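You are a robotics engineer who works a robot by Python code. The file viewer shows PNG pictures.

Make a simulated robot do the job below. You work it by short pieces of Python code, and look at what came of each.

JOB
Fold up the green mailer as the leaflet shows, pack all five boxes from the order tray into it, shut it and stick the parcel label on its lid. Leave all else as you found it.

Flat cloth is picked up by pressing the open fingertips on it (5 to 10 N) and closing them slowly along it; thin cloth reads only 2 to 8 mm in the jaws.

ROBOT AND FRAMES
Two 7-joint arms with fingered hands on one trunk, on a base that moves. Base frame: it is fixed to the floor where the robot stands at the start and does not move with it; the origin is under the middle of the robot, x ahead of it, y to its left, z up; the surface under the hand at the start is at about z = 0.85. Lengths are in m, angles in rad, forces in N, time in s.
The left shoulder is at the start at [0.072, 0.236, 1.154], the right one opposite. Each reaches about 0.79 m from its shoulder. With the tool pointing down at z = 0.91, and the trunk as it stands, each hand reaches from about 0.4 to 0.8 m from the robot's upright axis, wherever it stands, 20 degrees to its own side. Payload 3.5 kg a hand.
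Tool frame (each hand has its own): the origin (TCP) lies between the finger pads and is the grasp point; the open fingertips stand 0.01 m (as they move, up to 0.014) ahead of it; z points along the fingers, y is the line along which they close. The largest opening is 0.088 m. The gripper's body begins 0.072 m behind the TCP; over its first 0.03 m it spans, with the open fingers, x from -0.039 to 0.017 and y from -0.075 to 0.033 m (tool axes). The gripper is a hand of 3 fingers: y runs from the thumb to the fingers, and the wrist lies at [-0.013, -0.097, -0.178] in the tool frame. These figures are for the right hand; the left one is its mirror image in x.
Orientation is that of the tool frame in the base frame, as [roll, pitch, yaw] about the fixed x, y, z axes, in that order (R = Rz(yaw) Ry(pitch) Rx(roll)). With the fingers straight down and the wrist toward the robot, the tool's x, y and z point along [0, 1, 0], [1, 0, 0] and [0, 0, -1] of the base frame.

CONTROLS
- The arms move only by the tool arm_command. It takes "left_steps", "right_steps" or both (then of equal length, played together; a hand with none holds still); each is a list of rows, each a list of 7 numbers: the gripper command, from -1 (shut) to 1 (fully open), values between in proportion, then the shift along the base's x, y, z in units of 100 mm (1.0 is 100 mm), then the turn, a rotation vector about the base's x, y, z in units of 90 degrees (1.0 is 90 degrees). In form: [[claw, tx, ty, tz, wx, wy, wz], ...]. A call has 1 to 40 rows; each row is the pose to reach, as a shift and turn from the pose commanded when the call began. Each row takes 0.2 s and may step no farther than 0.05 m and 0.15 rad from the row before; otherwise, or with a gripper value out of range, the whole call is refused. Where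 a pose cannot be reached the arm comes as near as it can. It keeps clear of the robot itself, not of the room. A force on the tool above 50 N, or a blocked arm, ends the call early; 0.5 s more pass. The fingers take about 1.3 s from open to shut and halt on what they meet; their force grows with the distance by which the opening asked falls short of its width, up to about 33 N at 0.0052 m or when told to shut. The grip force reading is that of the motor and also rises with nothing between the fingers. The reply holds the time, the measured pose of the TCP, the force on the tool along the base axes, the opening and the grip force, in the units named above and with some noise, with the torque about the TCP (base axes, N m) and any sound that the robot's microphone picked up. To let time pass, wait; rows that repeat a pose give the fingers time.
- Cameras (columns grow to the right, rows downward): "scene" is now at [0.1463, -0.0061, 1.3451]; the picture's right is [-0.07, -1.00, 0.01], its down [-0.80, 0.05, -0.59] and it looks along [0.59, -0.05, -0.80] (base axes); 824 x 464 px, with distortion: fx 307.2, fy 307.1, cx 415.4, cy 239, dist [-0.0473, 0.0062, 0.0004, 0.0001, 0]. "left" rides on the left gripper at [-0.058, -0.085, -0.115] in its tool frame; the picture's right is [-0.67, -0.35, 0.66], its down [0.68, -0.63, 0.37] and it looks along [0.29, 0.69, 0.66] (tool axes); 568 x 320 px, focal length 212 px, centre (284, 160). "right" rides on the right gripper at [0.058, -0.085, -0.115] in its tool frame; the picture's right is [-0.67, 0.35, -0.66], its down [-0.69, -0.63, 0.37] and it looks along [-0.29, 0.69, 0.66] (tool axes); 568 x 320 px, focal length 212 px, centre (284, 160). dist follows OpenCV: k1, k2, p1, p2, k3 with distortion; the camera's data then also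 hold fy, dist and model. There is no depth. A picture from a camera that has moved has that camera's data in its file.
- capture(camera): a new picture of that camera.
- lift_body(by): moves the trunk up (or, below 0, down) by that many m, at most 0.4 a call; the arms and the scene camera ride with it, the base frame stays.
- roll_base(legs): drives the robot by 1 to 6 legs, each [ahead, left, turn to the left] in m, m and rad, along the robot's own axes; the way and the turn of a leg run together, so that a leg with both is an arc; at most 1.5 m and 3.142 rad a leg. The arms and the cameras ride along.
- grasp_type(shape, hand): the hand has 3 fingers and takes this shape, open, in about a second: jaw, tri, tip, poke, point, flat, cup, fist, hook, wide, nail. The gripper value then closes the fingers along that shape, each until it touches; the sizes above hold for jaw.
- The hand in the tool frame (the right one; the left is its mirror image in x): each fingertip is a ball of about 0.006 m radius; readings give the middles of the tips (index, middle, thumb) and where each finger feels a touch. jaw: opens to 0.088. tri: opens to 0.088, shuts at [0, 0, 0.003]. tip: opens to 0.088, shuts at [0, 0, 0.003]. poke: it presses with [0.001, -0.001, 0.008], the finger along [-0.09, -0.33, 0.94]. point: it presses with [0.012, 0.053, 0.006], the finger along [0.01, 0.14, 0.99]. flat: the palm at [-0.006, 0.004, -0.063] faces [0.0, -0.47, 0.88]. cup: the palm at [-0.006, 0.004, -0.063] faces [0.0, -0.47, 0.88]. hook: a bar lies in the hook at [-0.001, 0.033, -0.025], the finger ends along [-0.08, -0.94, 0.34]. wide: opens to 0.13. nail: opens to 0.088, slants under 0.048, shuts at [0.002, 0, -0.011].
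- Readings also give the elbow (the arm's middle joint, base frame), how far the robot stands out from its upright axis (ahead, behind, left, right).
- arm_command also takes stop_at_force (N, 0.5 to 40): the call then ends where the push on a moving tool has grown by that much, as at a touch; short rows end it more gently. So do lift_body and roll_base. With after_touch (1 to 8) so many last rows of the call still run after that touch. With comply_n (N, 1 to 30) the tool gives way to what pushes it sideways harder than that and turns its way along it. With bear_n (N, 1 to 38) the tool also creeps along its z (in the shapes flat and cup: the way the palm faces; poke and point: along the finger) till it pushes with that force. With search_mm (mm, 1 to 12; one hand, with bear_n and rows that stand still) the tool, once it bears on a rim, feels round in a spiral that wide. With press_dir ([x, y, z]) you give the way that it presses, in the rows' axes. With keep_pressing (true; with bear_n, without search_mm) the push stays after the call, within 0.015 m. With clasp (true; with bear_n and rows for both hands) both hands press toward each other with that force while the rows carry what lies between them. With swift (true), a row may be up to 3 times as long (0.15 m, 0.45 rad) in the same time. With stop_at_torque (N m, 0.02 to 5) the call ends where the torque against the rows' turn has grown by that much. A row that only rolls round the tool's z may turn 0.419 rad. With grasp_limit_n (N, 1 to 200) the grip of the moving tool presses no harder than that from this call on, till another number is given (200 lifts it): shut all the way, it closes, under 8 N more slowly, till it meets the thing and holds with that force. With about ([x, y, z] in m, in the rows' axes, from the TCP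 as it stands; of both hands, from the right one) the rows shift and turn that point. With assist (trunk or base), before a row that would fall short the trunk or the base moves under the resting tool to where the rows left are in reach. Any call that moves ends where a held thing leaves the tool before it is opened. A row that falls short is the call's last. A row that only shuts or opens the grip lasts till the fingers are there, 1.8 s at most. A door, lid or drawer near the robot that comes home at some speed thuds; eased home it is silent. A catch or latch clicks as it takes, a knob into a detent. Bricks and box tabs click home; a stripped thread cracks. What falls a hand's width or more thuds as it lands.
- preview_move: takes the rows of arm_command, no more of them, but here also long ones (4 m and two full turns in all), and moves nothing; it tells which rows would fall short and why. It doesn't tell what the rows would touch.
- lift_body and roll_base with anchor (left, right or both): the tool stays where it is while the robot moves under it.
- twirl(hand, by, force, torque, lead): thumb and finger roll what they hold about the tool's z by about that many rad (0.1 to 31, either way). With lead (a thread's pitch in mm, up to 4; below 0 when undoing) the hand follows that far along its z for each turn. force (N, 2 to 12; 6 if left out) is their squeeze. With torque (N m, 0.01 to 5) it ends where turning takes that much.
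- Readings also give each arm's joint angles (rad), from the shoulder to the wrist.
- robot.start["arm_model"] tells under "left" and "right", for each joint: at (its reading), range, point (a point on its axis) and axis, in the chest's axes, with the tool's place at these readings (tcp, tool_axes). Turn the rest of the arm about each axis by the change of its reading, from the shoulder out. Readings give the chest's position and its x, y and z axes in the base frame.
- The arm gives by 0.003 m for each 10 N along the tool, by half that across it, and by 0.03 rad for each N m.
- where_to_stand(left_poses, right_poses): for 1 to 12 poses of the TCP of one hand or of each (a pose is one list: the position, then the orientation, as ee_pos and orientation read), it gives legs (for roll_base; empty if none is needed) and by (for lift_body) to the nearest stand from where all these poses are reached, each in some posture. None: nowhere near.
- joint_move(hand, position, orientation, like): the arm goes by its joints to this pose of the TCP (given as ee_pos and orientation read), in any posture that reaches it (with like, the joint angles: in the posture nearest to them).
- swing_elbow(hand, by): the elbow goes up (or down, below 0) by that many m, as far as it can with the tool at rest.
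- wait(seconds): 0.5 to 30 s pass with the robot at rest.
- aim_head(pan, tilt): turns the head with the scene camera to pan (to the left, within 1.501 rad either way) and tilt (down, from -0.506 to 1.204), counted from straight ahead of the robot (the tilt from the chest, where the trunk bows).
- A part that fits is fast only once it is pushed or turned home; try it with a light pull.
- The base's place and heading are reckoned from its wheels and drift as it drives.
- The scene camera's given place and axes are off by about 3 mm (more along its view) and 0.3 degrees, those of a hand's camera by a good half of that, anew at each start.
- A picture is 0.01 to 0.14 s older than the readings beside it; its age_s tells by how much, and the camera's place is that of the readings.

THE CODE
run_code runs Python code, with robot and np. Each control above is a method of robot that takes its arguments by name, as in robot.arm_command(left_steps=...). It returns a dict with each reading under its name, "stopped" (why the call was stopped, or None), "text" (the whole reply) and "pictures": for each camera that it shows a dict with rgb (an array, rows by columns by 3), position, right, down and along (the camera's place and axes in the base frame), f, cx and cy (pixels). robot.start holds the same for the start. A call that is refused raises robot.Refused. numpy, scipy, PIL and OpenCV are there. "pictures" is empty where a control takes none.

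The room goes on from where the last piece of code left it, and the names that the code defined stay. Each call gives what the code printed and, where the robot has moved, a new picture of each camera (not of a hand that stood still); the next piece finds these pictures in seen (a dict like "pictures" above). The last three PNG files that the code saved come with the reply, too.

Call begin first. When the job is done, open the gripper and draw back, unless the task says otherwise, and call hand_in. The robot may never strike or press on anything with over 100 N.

Request:
begin()

```text
The code runs in /workdir/runs/start0.
time_s: 0.0
left_ee_pos: [0.5312, 0.2228, 1.0744]
left_orientation: [-3.141, 0.001, 1.571]
left_wrist_force: [-0.1, 0.6, 0.0]
left_moment: [-0.01, 0.02, -0.01]
left_width: 0.0877
left_gripper_force: 0.0
left_shape: jaw
left_fingertips: [[-0.0041, 0.0485, 0.0022], [0.0093, 0.0505, 0.0035], [0.0001, -0.051, 0.001]]
left_joint angles: [1.248, 1.147, -0.635, 1.977, 1.745, -1.967, 1.609]
left_elbow: [0.282, 0.4553, 1.1442]
right_ee_pos: [0.531, -0.2119, 1.1135]
right_orientation: [-3.14, 0.0, 1.571]
right_wrist_force: [0.2, -0.3, -0.3]
right_moment: [0.01, -0.01, -0.02]
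right_width: 0.0876
right_gripper_force: 0.0
right_shape: jaw
right_fingertips: [[0.0058, 0.0488, 0.0016], [-0.0099, 0.0498, 0.0028], [-0.0005, -0.0505, 0.0008]]
right_joint angles: [1.923, 1.353, -1.424, 1.944, -2.169, 1.492, -2.492]
right_elbow: [0.2554, -0.4512, 1.2772]
trunk travel left (down, up): [-0.225, 0.23]
robot x, y, heading: [-0.0008, 0.0006, -0.0]
stands out: [0.595, 0.23, 0.528, 0.521]
chest position: [0.017, -0.0003, 1.1479]
chest axes: [[0.9897, 0.0, -0.143], [0.0, 1.0, 0.0], [0.143, 0.0, 0.9897]]
head pan, tilt: [-0.075, 0.792]
at 0 s; pictures: scene, right, left
```

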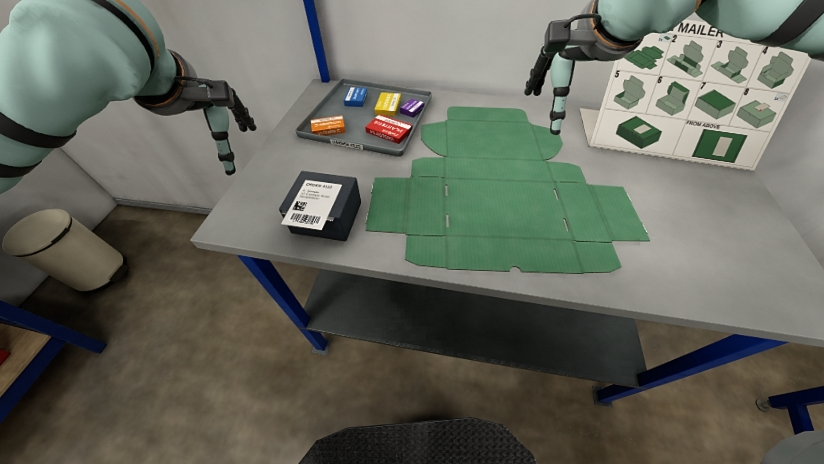

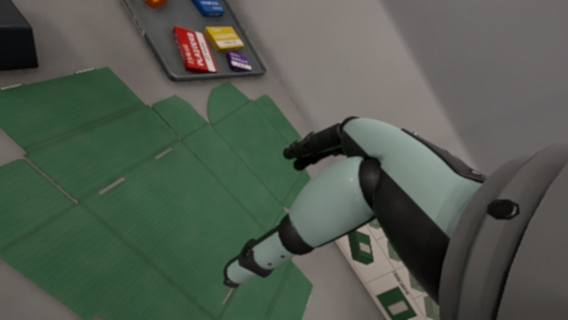

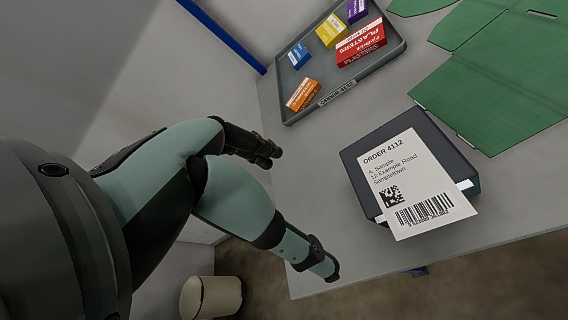

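```python
import numpy as np, cv2
from PIL import Image
print(robot.start.keys())
p=robot.start['pictures']['scene']
print({k:v for k,v in p.items() if k!='rgb'})
print({k:v for k,v in robot.start['pictures']['left'].items() if k!='rgb'})
print(robot.start['arm_model'])
def crop(pic,x0,y0,x1,y1,s,name):
    im=Image.fromarray(pic['rgb'][y0:y1,x0:x1]).resize((int((x1-x0)*s),int((y1-y0)*s)),Image.LANCZOS)
    im.save(name)
crop(p,570,0,824,190,5,'a.png')
crop(p,270,60,670,290,3.5,'b.png')
```

```text
dict_keys(['stopped', 'text', 'time_s', 'left_ee_pos', 'left_orientation', 'left_wrist_force', 'left_moment', 'left_width', 'left_gripper_force', 'left_shape', 'left_fingertips', 'left_joint angles', 'left_elbow', 'right_ee_pos', 'right_orientation', 'right_wrist_force', 'right_moment', 'right_width', 'right_gripper_force', 'right_shape', 'right_fingertips', 'right_joint angles', 'right_elbow', 'trunk travel left (down, up)', 'robot x, y, heading', 'stands out', 'chest position', 'chest axes', 'head pan, tilt', 'pictures', 'arm_model'])
{'position': array([ 0.1463, -0.0061,  1.3451]), 'right': array([-0.0748, -0.9971,  0.0108]), 'down': array([-0.8031,  0.0538, -0.5935]), 'along': array([ 0.5912, -0.0531, -0.8048]), 'f': 307.2, 'cx': 415.4, 'cy': 239.0, 'fy': 307.1, 'dist': array([-0.0473,  0.0062,  0.0004,  0.0001,  0.    ]), 'model': 'radial', 'age_s': 0.046}
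{'position': array([0.4463, 0.1623, 1.1903]), 'right': array([-0.3502, -0.6698, -0.6548]), 'down': array([-0.6303,  0.6856, -0.3642]), 'along': array([ 0.6929,  0.2851, -0.6623]), 'f': 211.8, 'cx': 284.0, 'cy': 160.0, 'age_s': 0.026}
{'left': {'at': [1.24808, 1.14668, -0.63582, 1.97676, 1.7455, -1.96681, 1.61007], 'range': [[-1.15192, 2.96706], [-0.40143, 2.56563], [-2.56563, 2.56563], [0.03491, 2.51327], [-2.86234, 2.86234], [-2.86234, 2.86234], [-3.00197, 3.00197]], 'point': [[0.036, 0.173, 0.0008], [0.0549, 0.2363, 0.0139], [0.1116, 0.3066, 0.0159], [0.2636, 0.4544, 0.0346], [0.322, 0.3935, 0.0802], [0.3944, 0.2338, 0.1642], [0.4335, 0.2338, 0.1255]], 'axis': [[0.001, -0.9553, -0.2955], [0.3141, -0.2803, 0.9071], [-0.6282, -0.7777, -0.0228], [0.3861, -0.2862, -0.8769], [-0.3725, 0.8213, -0.4321], [-0.964, 0.033, -0.2637], [-0.7111, -0.0002, 0.7031]], 'slides': [False, False, False, False, False, False, False], 'tcp': [0.516, 0.2212, 0.0023], 'tool_axes': [[-0.0008, 1.0, -0.0005], [0.9895, 0.0008, 0.1448], [0.1448, -0.0004, -0.9895]]}, 'right': {'at': [1.92423, 1.35333, -1.42349, 1.94482, -2.16944, 1.49261, -2.49216], 'range': [[-1.15192, 2.96706], [-0.40143, 2.56563], [-2.56563, 2.56563], [0.03491, 2.51327], [-2.86234, 2.86234], [-2.86234, 2.86234], [-3.00197, 3.00197]], 'point': [[0.036, -0.173, 0.0008], [0.0546, -0.2325, 0.0265], [0.0964, -0.303, 0.0646], [0.2158, -0.4501, 0.1614], [0.285, -0.3879, 0.1848], [0.3887, -0.2247, 0.2044], [0.4279, -0.2247, 0.1657]], 'axis': [[-0.001, -0.9553, 0.2955], [0.349, -0.2772, -0.8952], [0.4628, -0.7797, 0.4219], [-0.4648, 0.1918, 0.8644], [0.5337, 0.8397, 0.1006], [-0.0117, 0.6898, -0.7239], [0.7115, -0.0003, -0.7027]], 'slides': [False, False, False, False, False, False, False], 'tcp': [0.5104, -0.2121, 0.0425], 'tool_axes': [[0.0007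, 1.0, 0.0002], [0.9894, -0.0007, 0.1453], [0.1453, 0.0001, -0.9894]]}}
at 0 s; pictures: a.png, b.png
```

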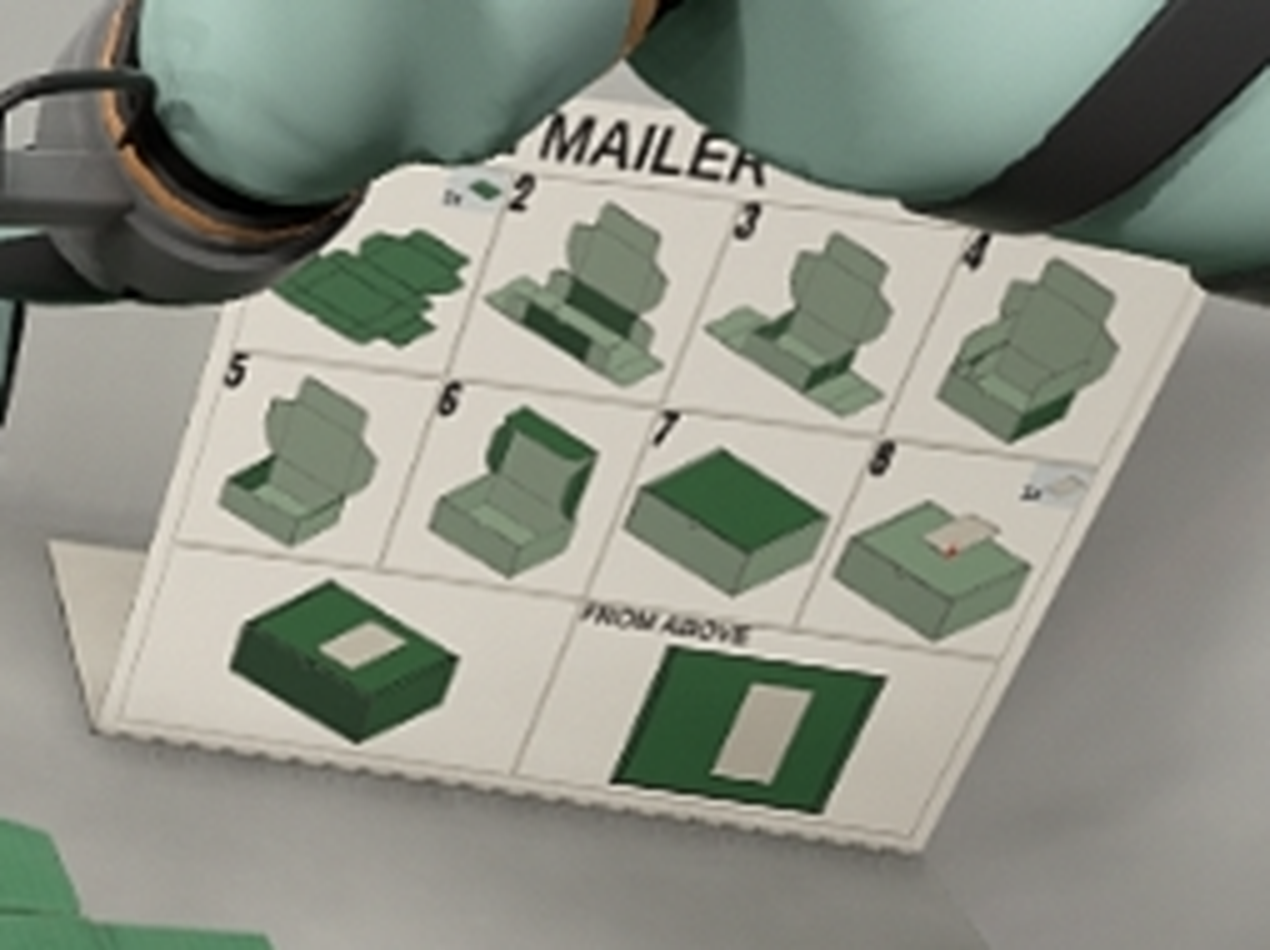

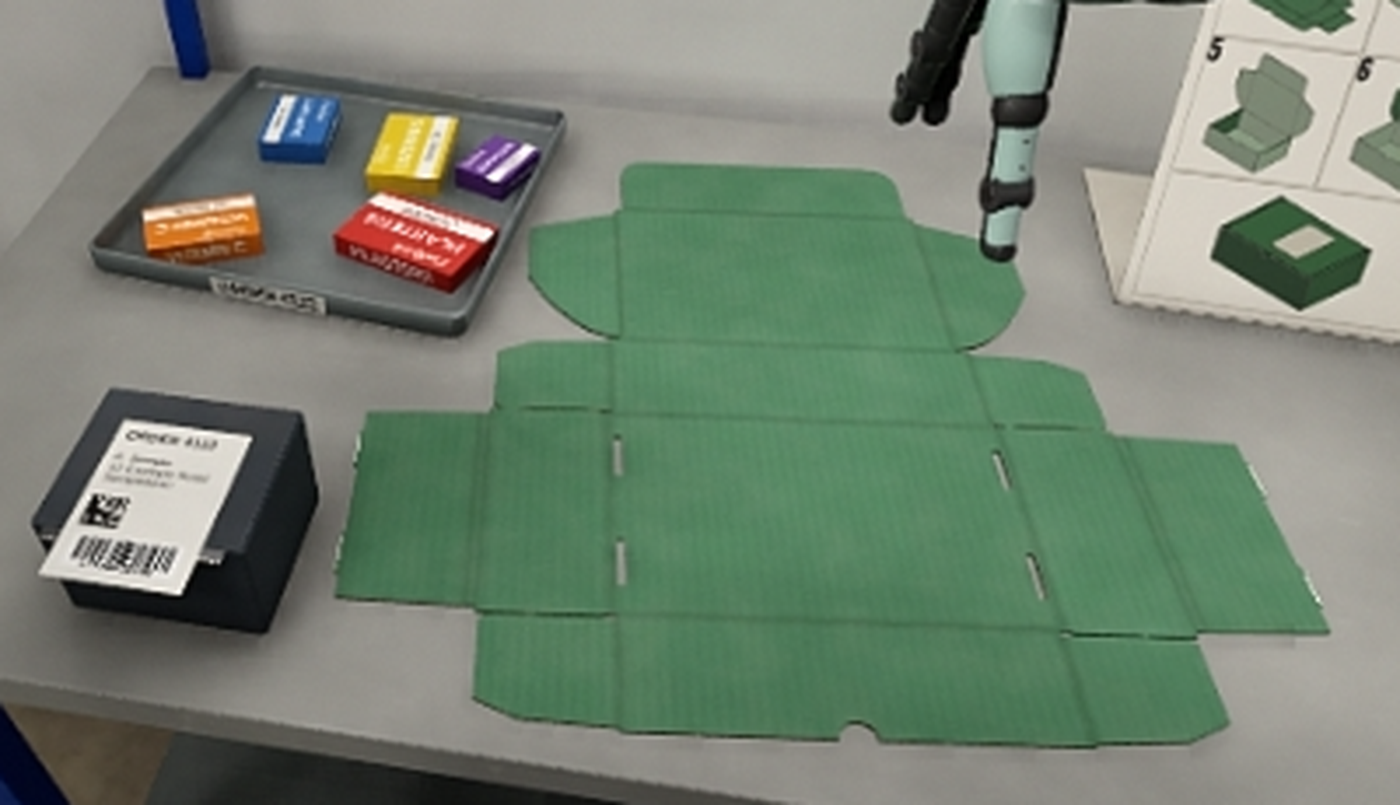

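```python
from scipy.spatial.transform import Rotation as Rot
np.set_printoptions(precision=4,suppress=True,linewidth=160)
def ray(pic,u,v):
    f=pic['f'];fy=pic.get('fy',f)
    if 'dist' in pic:
        K=np.array([[f,0,pic['cx']],[0,fy,pic['cy']],[0,0,1]])
        x,y=cv2.undistortPoints(np.array([[[u,v]]],float),K,np.array(pic['dist']))[0,0]
    else:
        x=(u-pic['cx'])/f;y=(v-pic['cy'])/fy
    d=np.array(pic['along'])+x*np.array(pic['right'])+y*np.array(pic['down'])
    return np.array(pic['position']),d/np.linalg.norm(d)
def onz(pic,u,v,z=0.85):
    o,d=ray(pic,u,v);return o+d*(z-o[2])/d[2]
def proj(pic,P):
    P=np.atleast_2d(np.array(P,float))-np.array(pic['position'])
    x=P@np.array(pic['right']);y=P@np.array(pic['down']);z=P@np.array(pic['along'])
    x=x/z;y=y/z
    if 'dist' in pic:
        k1,k2,p1,p2,k3=pic['dist'];r2=x*x+y*y
        s=1+k1*r2+k2*r2*r2+k3*r2**3
        x,y=x*s+2*p1*x*y+p2*(r2+2*x*x),y*s+p1*(r2+2*y*y)+2*p2*x*y
    return np.stack([pic['f']*x+pic['cx'],pic.get('fy',pic['f'])*y+pic['cy']],1)
def tri(obs):
    A=np.zeros((3,3));b=np.zeros(3)
    for pic,u,v in obs:
        o,d=ray(pic,u,v);M=np.eye(3)-np.outer(d,d);A+=M;b+=M@o
    P=np.linalg.solve(A,b)
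    return P,[float(np.linalg.norm(np.cross(P-ray(*o)[0],ray(*o)[1]))) for o in obs]
def ortho(pic,x0,x1,y0,y1,z,name,res=0.0005,grid=0.05):
    # top view: up = +x, left = +y
    xs=np.arange(x1,x0,-res);ys=np.arange(y1,y0,-res)
    X,Y=np.meshgrid(xs,ys,indexing='ij')
    uv=proj(pic,np.stack([X.ravel(),Y.ravel(),np.full(X.size,z)],1)).reshape(X.shape+(2,)).astype(np.float32)
    im=cv2.remap(np.ascontiguousarray(pic['rgb']),uv[...,0],uv[...,1],cv2.INTER_CUBIC)
    im=np.ascontiguousarray(im)
    if grid:
        for gx in np.arange(np.ceil(x0/grid)*grid,x1,grid):
            r=int(round((x1-gx)/res));cv2.line(im,(0,r),(12,r),(255,255,0),1);cv2.putText(im,'%.2f'%gx,(14,r+4),0,0.4,(255,255,0),1)
            for gy in np.arange(np.ceil(y0/grid)*grid,y1,grid):
                c=int(round((y1-gy)/res));cv2.drawMarker(im,(c,r),(255,255,0),cv2.MARKER_CROSS,5,1)
        for gy in np.arange(np.ceil(y0/grid)*grid,y1,grid):
            c=int(round((y1-gy)/res));cv2.putText(im,'%.2f'%gy,(c-16,12),0,0.4,(255,255,0),1)
    if name: Image.fromarray(im).save(name)
    return im
P0=robot.start['pictures']
ortho(P0['scene'],0.35,1.0,-0.5,0.35,0.85,'a.png',res=0.0006)
```

```text
at 0 s; pictures: a.png
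```

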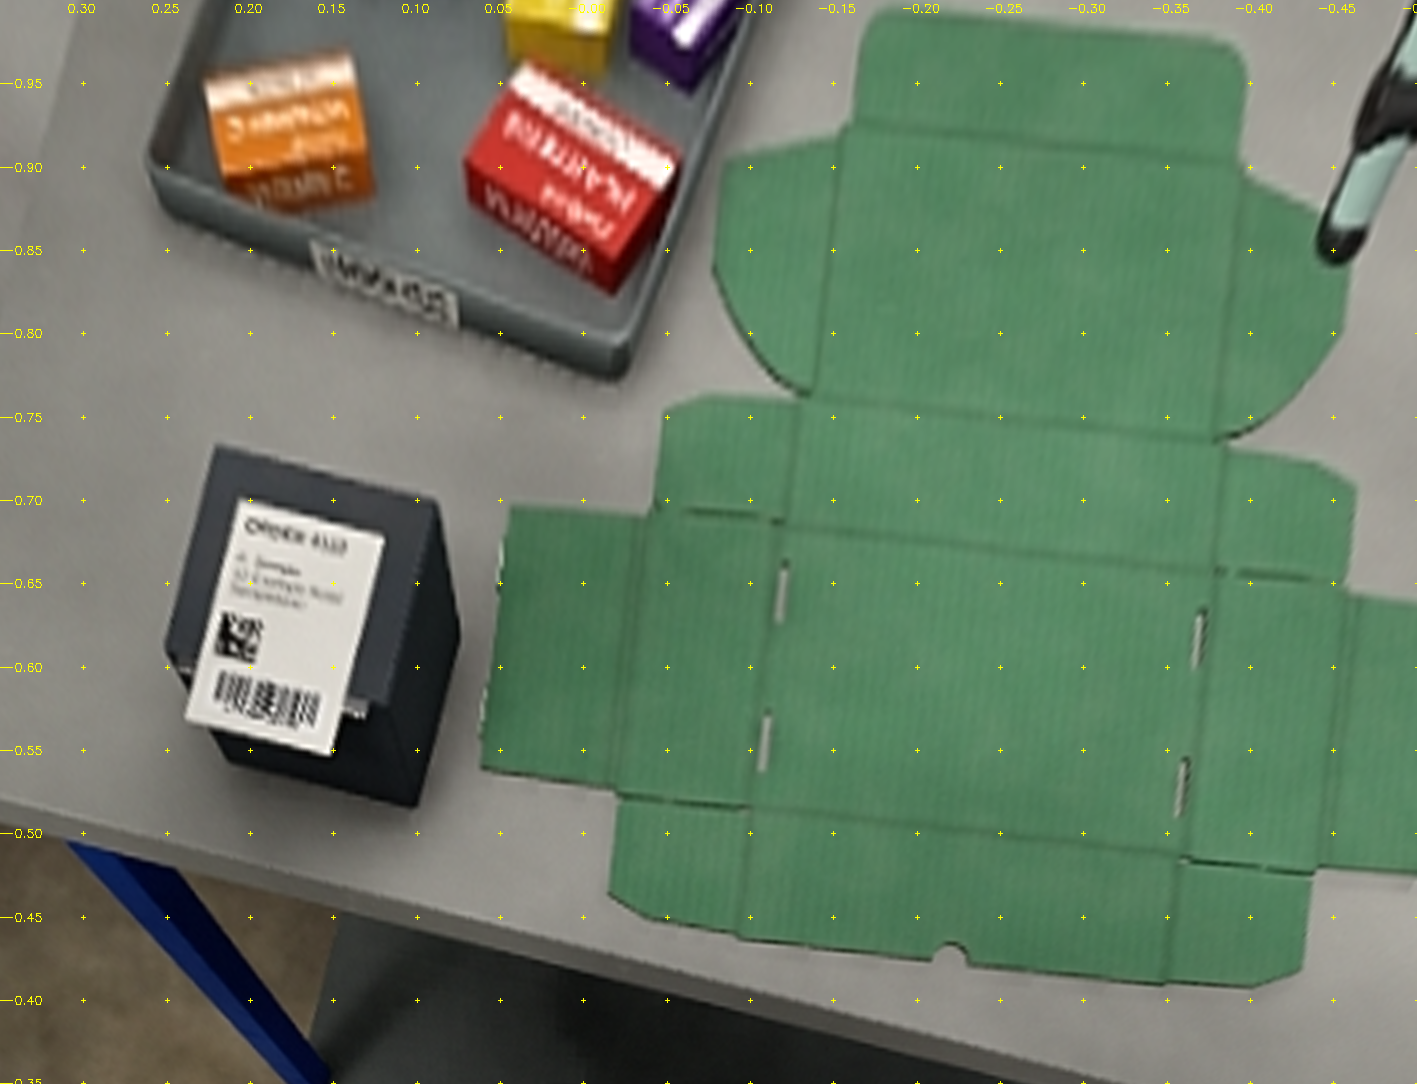

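```python
S={'r':robot.start}
def upd(r):
    S['r']=r; return r
def pose(h):
    r=S['r'];return np.array(r[h+'_ee_pos']),Rot.from_euler('xyz',r[h+'_orientation'])
def brief(r=None,hs=('left','right')):
    r=r or S['r']
    print('t',r['time_s'],'stopped',r['stopped'])
    for h in hs:
        print(' ',h,np.array(r[h+'_ee_pos']),np.array(r[h+'_orientation']),'F',r[h+'_wrist_force'],'w',r[h+'_width'],'g',r[h+'_gripper_force'])
rows=[[1,-0.08*i/4*10,0.0,-0.1*i/4*10,0,0,0] for i in range(1,5)]
print(robot.preview_move(right_steps=rows)['text'])
r=upd(robot.aim_head(pan=-0.6,tilt=0.45));print(r['text'])
pc=robot.capture(camera='scene');print(pc.keys())
```

```text
every row is in reach
right fingertips at the last pose, as now bent (base frame): [[0.499, -0.207, 1.014], [0.5, -0.221, 1.013], [0.4, -0.212, 1.015]]
time_s: 1.4
left_ee_pos: [0.5312, 0.2225, 1.0742]
left_orientation: [-3.141, 0.001, 1.572]
left_wrist_force: [0.0, -0.1, 0.4]
left_moment: [0.0, -0.02, -0.02]
left_width: 0.0877
left_gripper_force: 0.0
left_shape: jaw
left_fingertips: [[-0.0041, 0.0485, 0.0022], [0.0093, 0.0505, 0.0035], [0.0001, -0.051, 0.001]]
left_joint angles: [1.25, 1.145, -0.637, 1.976, 1.745, -1.967, 1.611]
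left_elbow: [0.282, 0.4553, 1.1442]
right_ee_pos: [0.5312, -0.2122, 1.1136]
right_orientation: [-3.14, 0.0, 1.571]
right_wrist_force: [-0.1, 0.2, -0.6]
right_moment: [-0.02, -0.02, -0.01]
right_width: 0.0876
right_gripper_force: 0.0
right_shape: jaw
right_fingertips: [[0.0058, 0.0488, 0.0016], [-0.0099, 0.0498, 0.0028], [-0.0005, -0.0505, 0.0008]]
right_joint angles: [1.923, 1.353, -1.424, 1.943, -2.168, 1.492, -2.494]
right_elbow: [0.2554, -0.4512, 1.2772]
trunk travel left (down, up): [-0.225, 0.23]
robot x, y, heading: [-0.0008, 0.0006, -0.0]
stands out: [0.595, 0.23, 0.527, 0.521]
chest position: [0.017, -0.0003, 1.1479]
chest axes: [[0.9897, 0.0, -0.143], [0.0, 1.0, 0.0], [0.143, 0.0, 0.9897]]
head pan, tilt: [-0.602, 0.45]
dict_keys(['stopped', 'text', 'taken', 'pictures'])
at 1 s; pictures: scene
```

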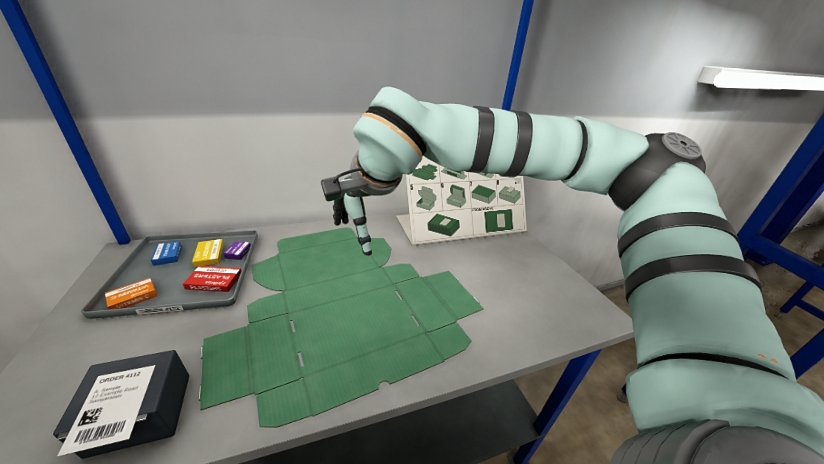

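```python
def cap(c): return robot.capture(camera=c)['pictures'][c]
def save(pic,name,s=1):
    im=Image.fromarray(pic['rgb'])
    if s!=1: im=im.resize((int(im.width*s),int(im.height*s)),Image.LANCZOS)
    im.save(name)
upd(robot.aim_head(pan=-1.2,tilt=1.1));a=cap('scene');save(a,'a.png')
upd(robot.aim_head(pan=0.9,tilt=1.0));b=cap('scene');save(b,'b.png')
upd(robot.aim_head(pan=-0.3,tilt=1.2));c=cap('scene')
print(c['position'])
```

```text
[ 0.1153 -0.0166  1.3211]
at 7 s; pictures: scene, a.png, b.png
```

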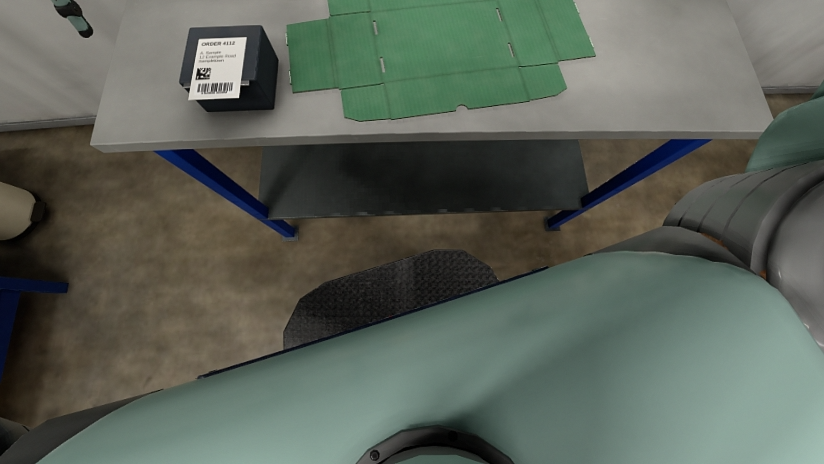

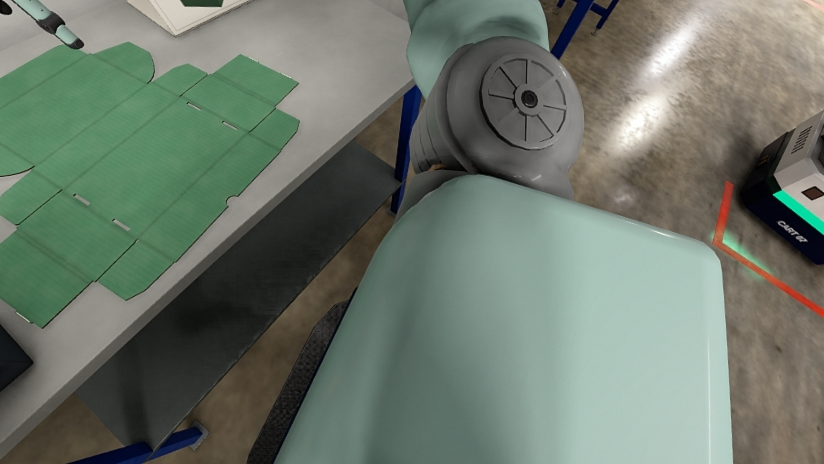

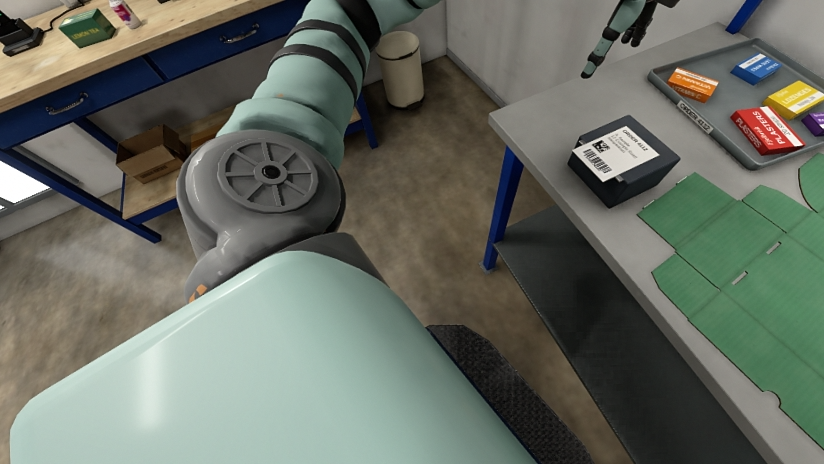

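```python
print('table edge',onz(c,92,146),onz(c,760,133))
print('feet',onz(c,291,240,0),onz(c,552,232,0))
print('base front',onz(c,440,250,0.25),onz(c,440,250,0.15))
r=upd(robot.roll_base(legs=[[0.0,-0.18,0.0],[0,0,-0.107]]));print(r['text'])
upd(robot.aim_head(pan=0.0,tilt=0.85))
```

```text
table edge [0.5321 0.4149 0.85  ] [ 0.2298 -0.7762  0.85  ]
feet [0.5522 0.3609 0.    ] [ 0.255  -0.7738  0.    ]
base front [ 0.2836 -0.208   0.25  ] [ 0.2993 -0.2259  0.15  ]
time_s: 9.3
left_ee_pos: [0.5505, -0.0125, 1.0735]
left_orientation: [-3.141, 0.004, 1.466]
left_wrist_force: [0.0, -0.5, -0.5]
left_moment: [-0.02, -0.01, 0.0]
left_width: 0.0877
left_gripper_force: 0.0
left_shape: jaw
left_fingertips: [[-0.0041, 0.0485, 0.0022], [0.0093, 0.0505, 0.0035], [0.0001, -0.051, 0.001]]
left_joint angles: [1.25, 1.145, -0.637, 1.976, 1.745, -1.967, 1.611]
left_elbow: [0.3255, 0.2494, 1.1446]
right_ee_pos: [0.5044, -0.4415, 1.1142]
right_orientation: [-3.139, 0.003, 1.463]
right_wrist_force: [0.6, 0.5, -0.9]
right_moment: [0.01, 0.0, -0.01]
right_width: 0.0877
right_gripper_force: 0.1
right_shape: jaw
right_fingertips: [[0.0058, 0.0488, 0.0016], [-0.0099, 0.0498, 0.0028], [-0.0005, -0.0505, 0.0008]]
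right_joint angles: [1.923, 1.353, -1.424, 1.943, -2.168, 1.492, -2.494]
right_elbow: [0.2033, -0.6535, 1.2765]
trunk travel left (down, up): [-0.225, 0.23]
robot x, y, heading: [0.0008, -0.1747, -0.109]
stands out: [0.595, 0.243, 0.529, 0.519]
chest position: [0.0157, -0.1752, 1.1472]
chest axes: [[0.9841, -0.1057, -0.143], [0.1066, 0.9943, -0.0014], [0.1423, -0.0139, 0.9897]]
head pan, tilt: [-0.302, 1.199]
at 10 s; pictures: scene, right, left
```

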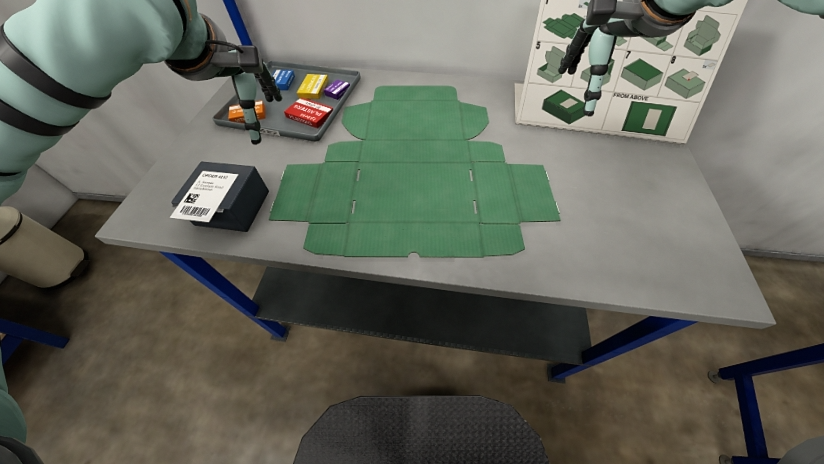

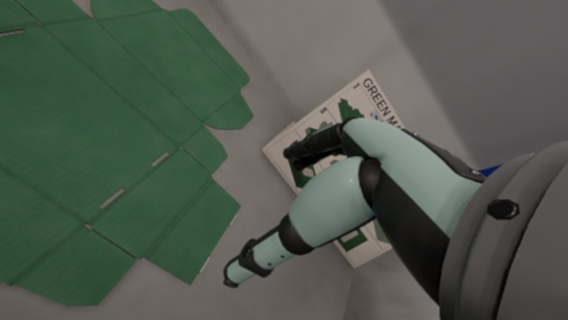

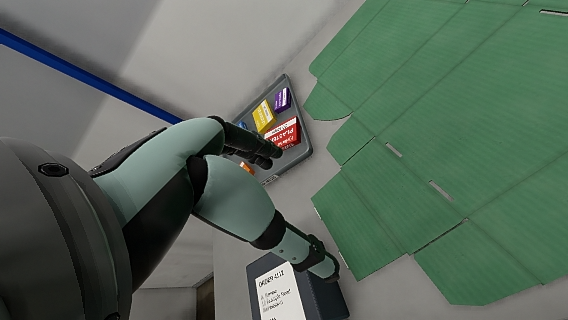

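```python
CMD={}
GR={'left':1.0,'right':1.0}
def sync(h=None):
    for k in ([h] if h else ['left','right']):
        CMD[k]=pose(k)
sync()
def g_of(w): return float(np.clip(w/0.088*2-1,-1,1))
def plan(h,wps,step,astep):
    # wps: list of (pos,rot,grip[,nrows]); None keeps
    p,R=CMD[h];g=GR[h];segs=[]
    for w in wps:
        p2=np.array(w[0],float) if w[0] is not None else p
        R2=w[1] if len(w)>1 and w[1] is not None else R
        g2=w[2] if len(w)>2 and w[2] is not None else g
        n=max(1,int(np.ceil(np.linalg.norm(p2-p)/step-1e-6)),int(np.ceil((R2*R.inv()).magnitude()/astep-1e-6)))
        if len(w)>3: n=max(n,w[3])
        segs.append([p,R,g,p2,R2,g2,n]);p,R,g=p2,R2,g2
    return segs
def expand(segs):
    out=[]
    for p,R,g,p2,R2,g2,n in segs:
        rv=(R2*R.inv()).as_rotvec()
        for i in range(1,n+1):
            t=i/n;out.append((p+(p2-p)*t,Rot.from_rotvec(rv*t)*R,g2))
    return out
def torows(h,ps,base=None):
    p0,R0=base or CMD[h]
    return [[float(g)]+list(map(float,(p-p0)*10))+list(map(float,(R*R0.inv()).as_rotvec()/(np.pi/2))) for p,R,g in ps]
def mk(left,right,step,astep):
    segs={}
    if left is not None: segs['left']=plan('left',left,step,astep)
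    if right is not None: segs['right']=plan('right',right,step,astep)
    if len(segs)==2 and len(segs['left'])==len(segs['right']):
        for a,b in zip(segs['left'],segs['right']): a[6]=b[6]=max(a[6],b[6])
    ps={h:expand(s) for h,s in segs.items()}
    n=max(len(v) for v in ps.values())
    for h in ps: ps[h]=ps[h]+[ps[h][-1]]*(n-len(ps[h]))
    return ps,n
def move(left=None,right=None,step=0.03,astep=0.12,quiet=False,**kw):
    ps,n=mk(left,right,step,astep)
    i=0
    while i<n:
        j=min(n,i+40)
        # keep turn below pi within a call
        for h in ps:
            for k in range(i,j):
                if (ps[h][k][1]*CMD[h][1].inv()).magnitude()>2.8: j=max(i+1,k);break
        args={h+'_steps':torows(h,ps[h][i:j]) for h in ps}
        r=upd(robot.arm_command(**args,**kw))
        for h in ps:
            CMD[h]=ps[h][j-1][:2];GR[h]=ps[h][j-1][2]
        if r['stopped'] or 'bear_n' in kw or 'comply_n' in kw:
            for h in ps: sync(h)
        if r['stopped']: break
        i=j
    extra=[l for l in r['text'].split('\n') if l.split(':')[0] not in KEYS]
    if extra: print('  >>',' | '.join(extra))
    for h in ps:
        e=pose(h)[0]-ps[h][-1][0];ea=(pose(h)[1]*ps[h][-1][1].inv()).magnitude()
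        if not quiet or np.linalg.norm(e)>0.004 or ea>0.04 or r['stopped']:
            print(' ',h,'t=%.0f'%r['time_s'],'pos',pose(h)[0],'err',np.round(e*1000,1),'%.3f'%ea,'F',r[h+'_wrist_force'],'w',r[h+'_width'],'g',r[h+'_gripper_force'])
    return r
KEYS=set(robot.start.keys())
def prev(left=None,right=None,step=0.06,astep=0.3):
    ps,n=mk(left,right,step,astep)
    t=robot.preview_move(**{h+'_steps':torows(h,ps[h][:40]) for h in ps})['text']
    print(t);return t
TH=-0.107
def Rz(a): return Rot.from_rotvec([0,0,a])
RD=Rot.from_matrix(np.array([[0,1,0],[1,0,0],[0,0,-1]]).T)
move(right=[([0.42,-0.55,0.98],Rz(TH)*RD,1)])
upd(robot.aim_head(pan=-0.45,tilt=0.5))
a=cap('scene')
```

```text
>> right joints allow a turn about the tool's z of: [6.109, -0.349]
  right t=13 pos [ 0.4195 -0.5491  0.9799] err [-0.5  0.9 -0.1] 0.002 F [-0.4, 0.0, 0.8] w 0.0877 g 0.2
at 14 s; pictures: scene, right
```

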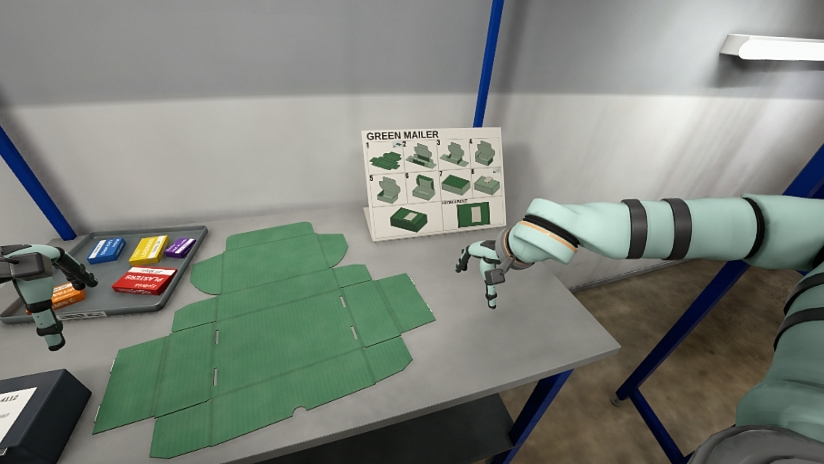

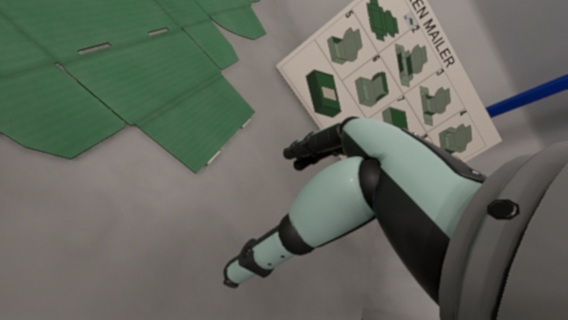

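```python
b1=onz(a,373,241);b2=onz(a,506,228);print(b1,b2)
rp=seen['right']
print(tri([(a,362,131),(rp,436,-20)]))
print(tri([(a,373,241),(rp,276,66)]), tri([(a,501,127),(rp,501,143)]))
crop(a,350,115,520,250,7,'a.png')
```

```text
[ 0.7823 -0.5222  0.85  ] [ 0.6569 -0.9207  0.85  ]
(array([ 0.9042, -0.5837,  1.1295]), [0.031119682740361, 0.03111968274036089])
(array([ 0.7484, -0.506 ,  0.8755]), [0.0019616066394219003, 0.00196160663942173]) (array([ 0.8135, -0.9705,  1.1147]), [0.0014317527159739979, 0.0014317527159741392])
at 14 s; pictures: a.png
```

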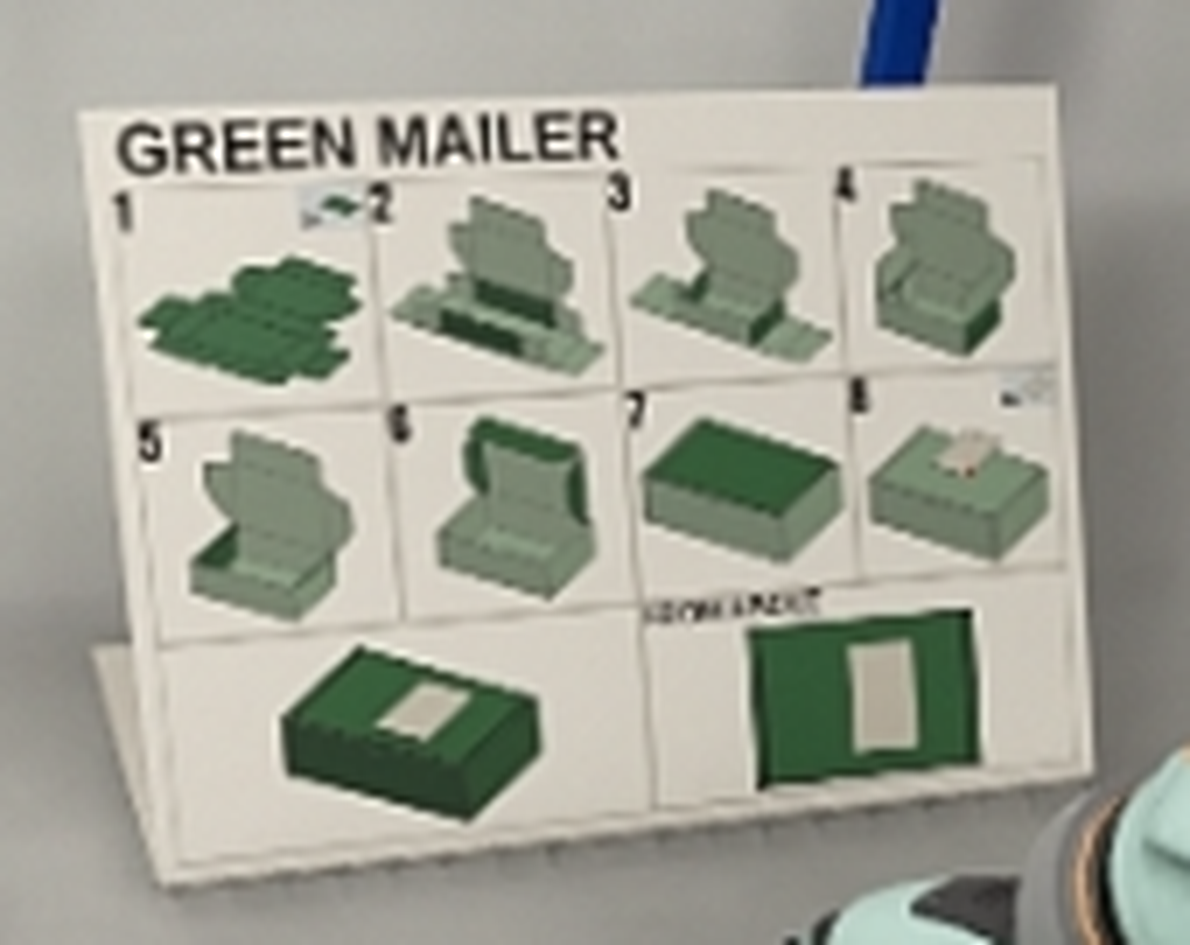

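```python
def Rx(a): return Rot.from_rotvec([a,0,0])
def Ry(a): return Rot.from_rotvec([0,a,0])
R=Rz(-0.45)*Ry(-0.75)*RD
tg=[([0.58,-0.76,1.0],R,1)]
t=prev(right=tg)
if 'every row' in t:
    move(right=tg)
    rp=cap('right');save(rp,'a.png',2.5)
```

```text
right hand would fall short: row 4, 5 (row 4: joint 5 at its end (1 is at the shoulder); short by 0.048 m and 0.157 rad; another posture of the arm reaches the last pose; with assist the robot looks for a place from which the rows are in reach)
right fingertips at the last pose, as now bent (base frame): [[0.614, -0.772, 1.033], [0.609, -0.785, 1.033], [0.546, -0.745, 0.966]]
at 14 s; pictures: scene
```

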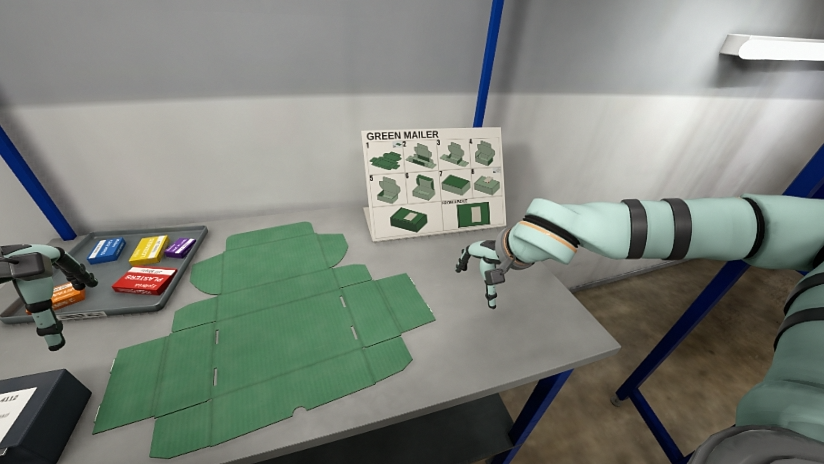

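```python
AM=robot.start['arm_model']
def chest(r=None):
    r=r or S['r'];return np.array(r['chest position']),np.array(r['chest axes']).T
def rodr(a,t):
    K=np.array([[0,-a[2],a[1]],[a[2],0,-a[0]],[-a[1],a[0],0]]);return np.eye(3)+np.sin(t)*K+(1-np.cos(t))*K@K
AMn={h:dict(at=np.array(AM[h]['at']),pt=np.array(AM[h]['point']),ax=np.array([np.array(a)/np.linalg.norm(a) for a in AM[h]['axis']]),tcp=np.array(AM[h]['tcp']),R=Rot.from_matrix(np.array(AM[h]['tool_axes']).T).as_matrix(),rg=np.array(AM[h]['range'])) for h in AM}
def fk(h,q,ch=None):
    m=AMn[h];cp,cR=ch or chest()
    R=cR.copy();t=cp.copy();pts=[];axs=[]
    for i in range(7):
        pts.append(R@m['pt'][i]+t);axs.append(R@m['ax'][i])
        Ri=rodr(m['ax'][i],q[i]-m['at'][i]);t=t+R@(m['pt'][i]-Ri@m['pt'][i]);R=R@Ri
    return R@m['tcp']+t,R@m['R'],np.array(pts),np.array(axs)
def ik(h,p,R,q0,ch=None,it=80,qref=None):
    m=AMn[h];q=np.array(q0,float);Rm=R.as_matrix();lo=m['rg'][:,0]+0.04;hi=m['rg'][:,1]-0.04
    for k in range(it):
        pp,RR,pts,axs=fk(h,q,ch)
        e=np.r_[p-pp,0.3*Rot.from_matrix(Rm@RR.T).as_rotvec()]
        if np.linalg.norm(e)<3e-4: break
        J=np.vstack([np.cross(axs,pp-pts).T,0.3*axs.T])
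        W=np.ones(7)
        for _ in range(2):
            Jw=J*W;dq=W*(Jw.T@np.linalg.solve(Jw@Jw.T+1e-4*np.eye(6),e))
            bad=((q<=lo+1e-6)&(dq<0))|((q>=hi-1e-6)&(dq>0))
            if not bad.any(): break
            W[bad]=0
        s=np.abs(dq).max()
        if s>0.3: dq*=0.3/s
        q=np.clip(q+dq,lo,hi)
    return q,np.linalg.norm(e),pts
def margin(h,q):
    rg=AMn[h]['rg'];return float(np.min(np.minimum(q-rg[:,0],rg[:,1]-q)))
def postures(h,p,R,n=30,ch=None,seed=0):
    rng=np.random.default_rng(seed);rg=AMn[h]['rg'];out=[]
    for i in range(n):
        q0=np.r_[rng.uniform(0.3,2.0),rng.uniform(0.3,1.5),rng.uniform(-1.5,0.3),rng.uniform(1,2),rng.uniform(-2.5,2.5,3)]
        q,e,pts=ik(h,np.array(p),R,q0,ch)
        if e<1e-3: out.append((margin(h,q),q,pts[3]))
    out.sort(key=lambda x:-x[0]);return out
def Q(h): return np.array(S['r'][h+'_joint angles'])
for h in ['left','right']:
    pp,RR,pts,axs=fk(h,Q(h));print(pp,pose(h)[0],(Rot.from_matrix(RR)*pose(h)[1].inv()).magnitude(),Q(h));print(pts)
for m,q,el in postures('right',[0.58,-0.76,1.0],R)[:30:3]: print(round(m,2),q,el)
print()
for m,q,el in postures('right',[0.55,-0.30,0.9],Rz(TH)*RD)[:30:2]: print(round(m,2),q,el)
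```

```text
[ 0.5471 -0.012   1.0762] [ 0.5511 -0.0119  1.0746] 0.0038041565087079685 [ 1.25   1.145 -0.637  1.974  1.745 -1.967  1.609]
[[ 0.0687 -0.0091  1.1429]
 [ 0.0959  0.0517  1.1533]
 [ 0.1596  0.1154  1.1472]
 [ 0.3278  0.2458  1.1441]
 [ 0.3853  0.1784  1.181 ]
 [ 0.4516  0.0108  1.2538]
 [ 0.4846  0.0073  1.2099]]
[ 0.4148 -0.5482  0.9819] [ 0.4186 -0.5494  0.9802] 0.002528447560070195 [ 1.536  1.768 -1.503  2.269 -2.318  1.051 -2.33 ]
[[ 0.032  -0.3531  1.1428]
 [ 0.0476 -0.4169  1.1582]
 [ 0.0512 -0.5037  1.1829]
 [ 0.0883 -0.7063  1.2364]
 [ 0.1746 -0.6707  1.2142]
 [ 0.3171 -0.5503  1.1597]
 [ 0.35   -0.5539  1.1157]]
0.97 [ 0.4826  0.9129  0.0601  1.5438  0.3969 -0.7837  0.8757] [ 0.1276 -0.6588  0.9823]
0.97 [ 0.5134  1.1772 -0.2487  1.5469  0.2936 -0.7345  1.3177] [ 0.1149 -0.6943  1.043 ]
0.95 [ 0.7429  1.4306 -0.7531  1.5603  0.158  -0.7215  1.8303] [ 0.1203 -0.7102  1.1186]
0.83 [ 0.6353  0.4324  0.5602  1.5542  0.4984 -0.9315  0.1408] [ 0.1898 -0.556   0.9216]
0.69 [ 0.7416  0.2849  0.7517  1.5604  0.506  -0.9893 -0.0993] [ 0.2198 -0.5158  0.923 ]
0.04 [ 1.0953  1.53   -1.2737  1.5734  2.8223  0.7402 -1.3619] [ 0.1338 -0.7074  1.1667]
0.04 [ 1.0927  1.5297 -1.2704  1.5734  2.8223  0.7402 -1.3631] [ 0.1337 -0.7075  1.1665]

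0.81 [ 1.0975  0.5481 -0.8455  1.7006  1.1159 -1.8738  1.6802] [ 0.2906 -0.5314  1.0159]
0.81 [ 1.2542  0.6604 -1.0739  1.7072  1.1921 -1.7189  1.7786] [ 0.3043 -0.5481  1.0648]
0.72 [ 0.9166  0.3165 -0.5391  1.6906  0.9358 -2.0436  1.477 ] [ 0.2658 -0.4827  0.9547]
0.66 [ 0.8876  0.2614 -0.4803  1.6889  0.8865 -2.0651  1.4238] [ 0.2603 -0.4695  0.9449]
0.3 [ 1.7092  0.7488 -1.6854  1.7138 -2.567   1.2793 -1.8972] [ 0.3247 -0.5355  1.1867]
0.25 [ 0.7708 -0.1466 -0.1001  1.681   0.4472 -2.0471  0.9662] [ 0.2248 -0.364   0.9137]
0.16 [ 1.5507  0.7502 -1.4756  1.7133 -2.6983  1.434  -2.0622] [ 0.3201 -0.5478  1.1468]
0.08 [ 0.7675 -0.3236  0.0659  1.6807  0.2311 -1.96    0.7435] [ 0.2126 -0.3176  0.9203]
0.07 [ 2.2701  0.409  -2.4941  1.6943  1.2697 -0.5478  2.2458] [ 0.3148 -0.4039  1.3087]
0.05 [ 0.7703 -0.355   0.0974  1.6809  2.0723  1.9404  2.5836] [ 0.2107 -0.3095  0.9226]
0.04 [ 0.7709 -0.3598  0.1022  1.6808  2.0696  1.9373  2.5808] [ 0.2104 -0.3083  0.923 ]
0.04 [ 0.9674  0.3982 -0.6338  1.6937  2.8223  1.9997 -2.913 ] [ 0.2741 -0.5013  0.9722]
at 14 s; pictures: none, as the robot has not moved
```

```python
def jmove(h,p,R,like=None):
    kw={} if like is None else {'like':[float(x) for x in like]}
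    r=upd(robot.joint_move(hand=h,position=[float(x) for x in p],orientation=[float(x) for x in R.as_euler('xyz')],**kw))
    CMD[h]=(np.array(p,float),R)
    if r['stopped']: sync(h)
    extra=[l for l in r['text'].split('\n') if l.split(':')[0] not in KEYS]
    print(h,'jmove',r['stopped'],pose(h)[0],Q(h),extra);return r
move(right=[([0.42,-0.5,1.1],Rz(TH)*RD,1)])
q,e,_=ik('right',np.array([0.45,-0.5,1.1]),Rz(TH)*Ry(-0.4)*RD,[1.1,1.0,-0.7,1.9,1.2,-1.6,1.7]);print(q,e)
jmove('right',[0.45,-0.5,1.1],Rz(TH)*Ry(-0.4)*RD,q)
tg=[([0.58,-0.76,1.0],R,1)]
t=prev(right=tg)
if 'every row' in t:
    move(right=tg)
    rp=cap('right');save(rp,'a.png',2.5)
```

```text
>> right joints allow a turn about the tool's z of: [6.109, -0.349]
  right t=16 pos [ 0.4182 -0.498   1.1002] err [-1.8  2.   0.2] 0.002 F [-0.5, -0.3, 0.0] w 0.0877 g 0.1
[ 0.8833  1.5704 -0.4098  2.3777  1.312  -1.4651  1.6015] 4.657613421187515e-06
right jmove None [ 0.45   -0.4993  1.1002] [ 0.878  1.588 -0.412  2.389  1.307 -1.449  1.607] []
every row is in reach
right fingertips at the last pose, as now bent (base frame): [[0.616, -0.772, 1.032], [0.611, -0.785, 1.032], [0.548, -0.744, 0.965]]
  >> right joints allow a turn about the tool's z of: [2.618, -5.236]
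  right t=22 pos [ 0.5809 -0.7596  0.9986] err [ 0.9  0.4 -1.4] 0.005 F [0.0, 0.3, -0.9] w 0.0877 g 0.0
at 22 s; pictures: scene, right, a.png
```

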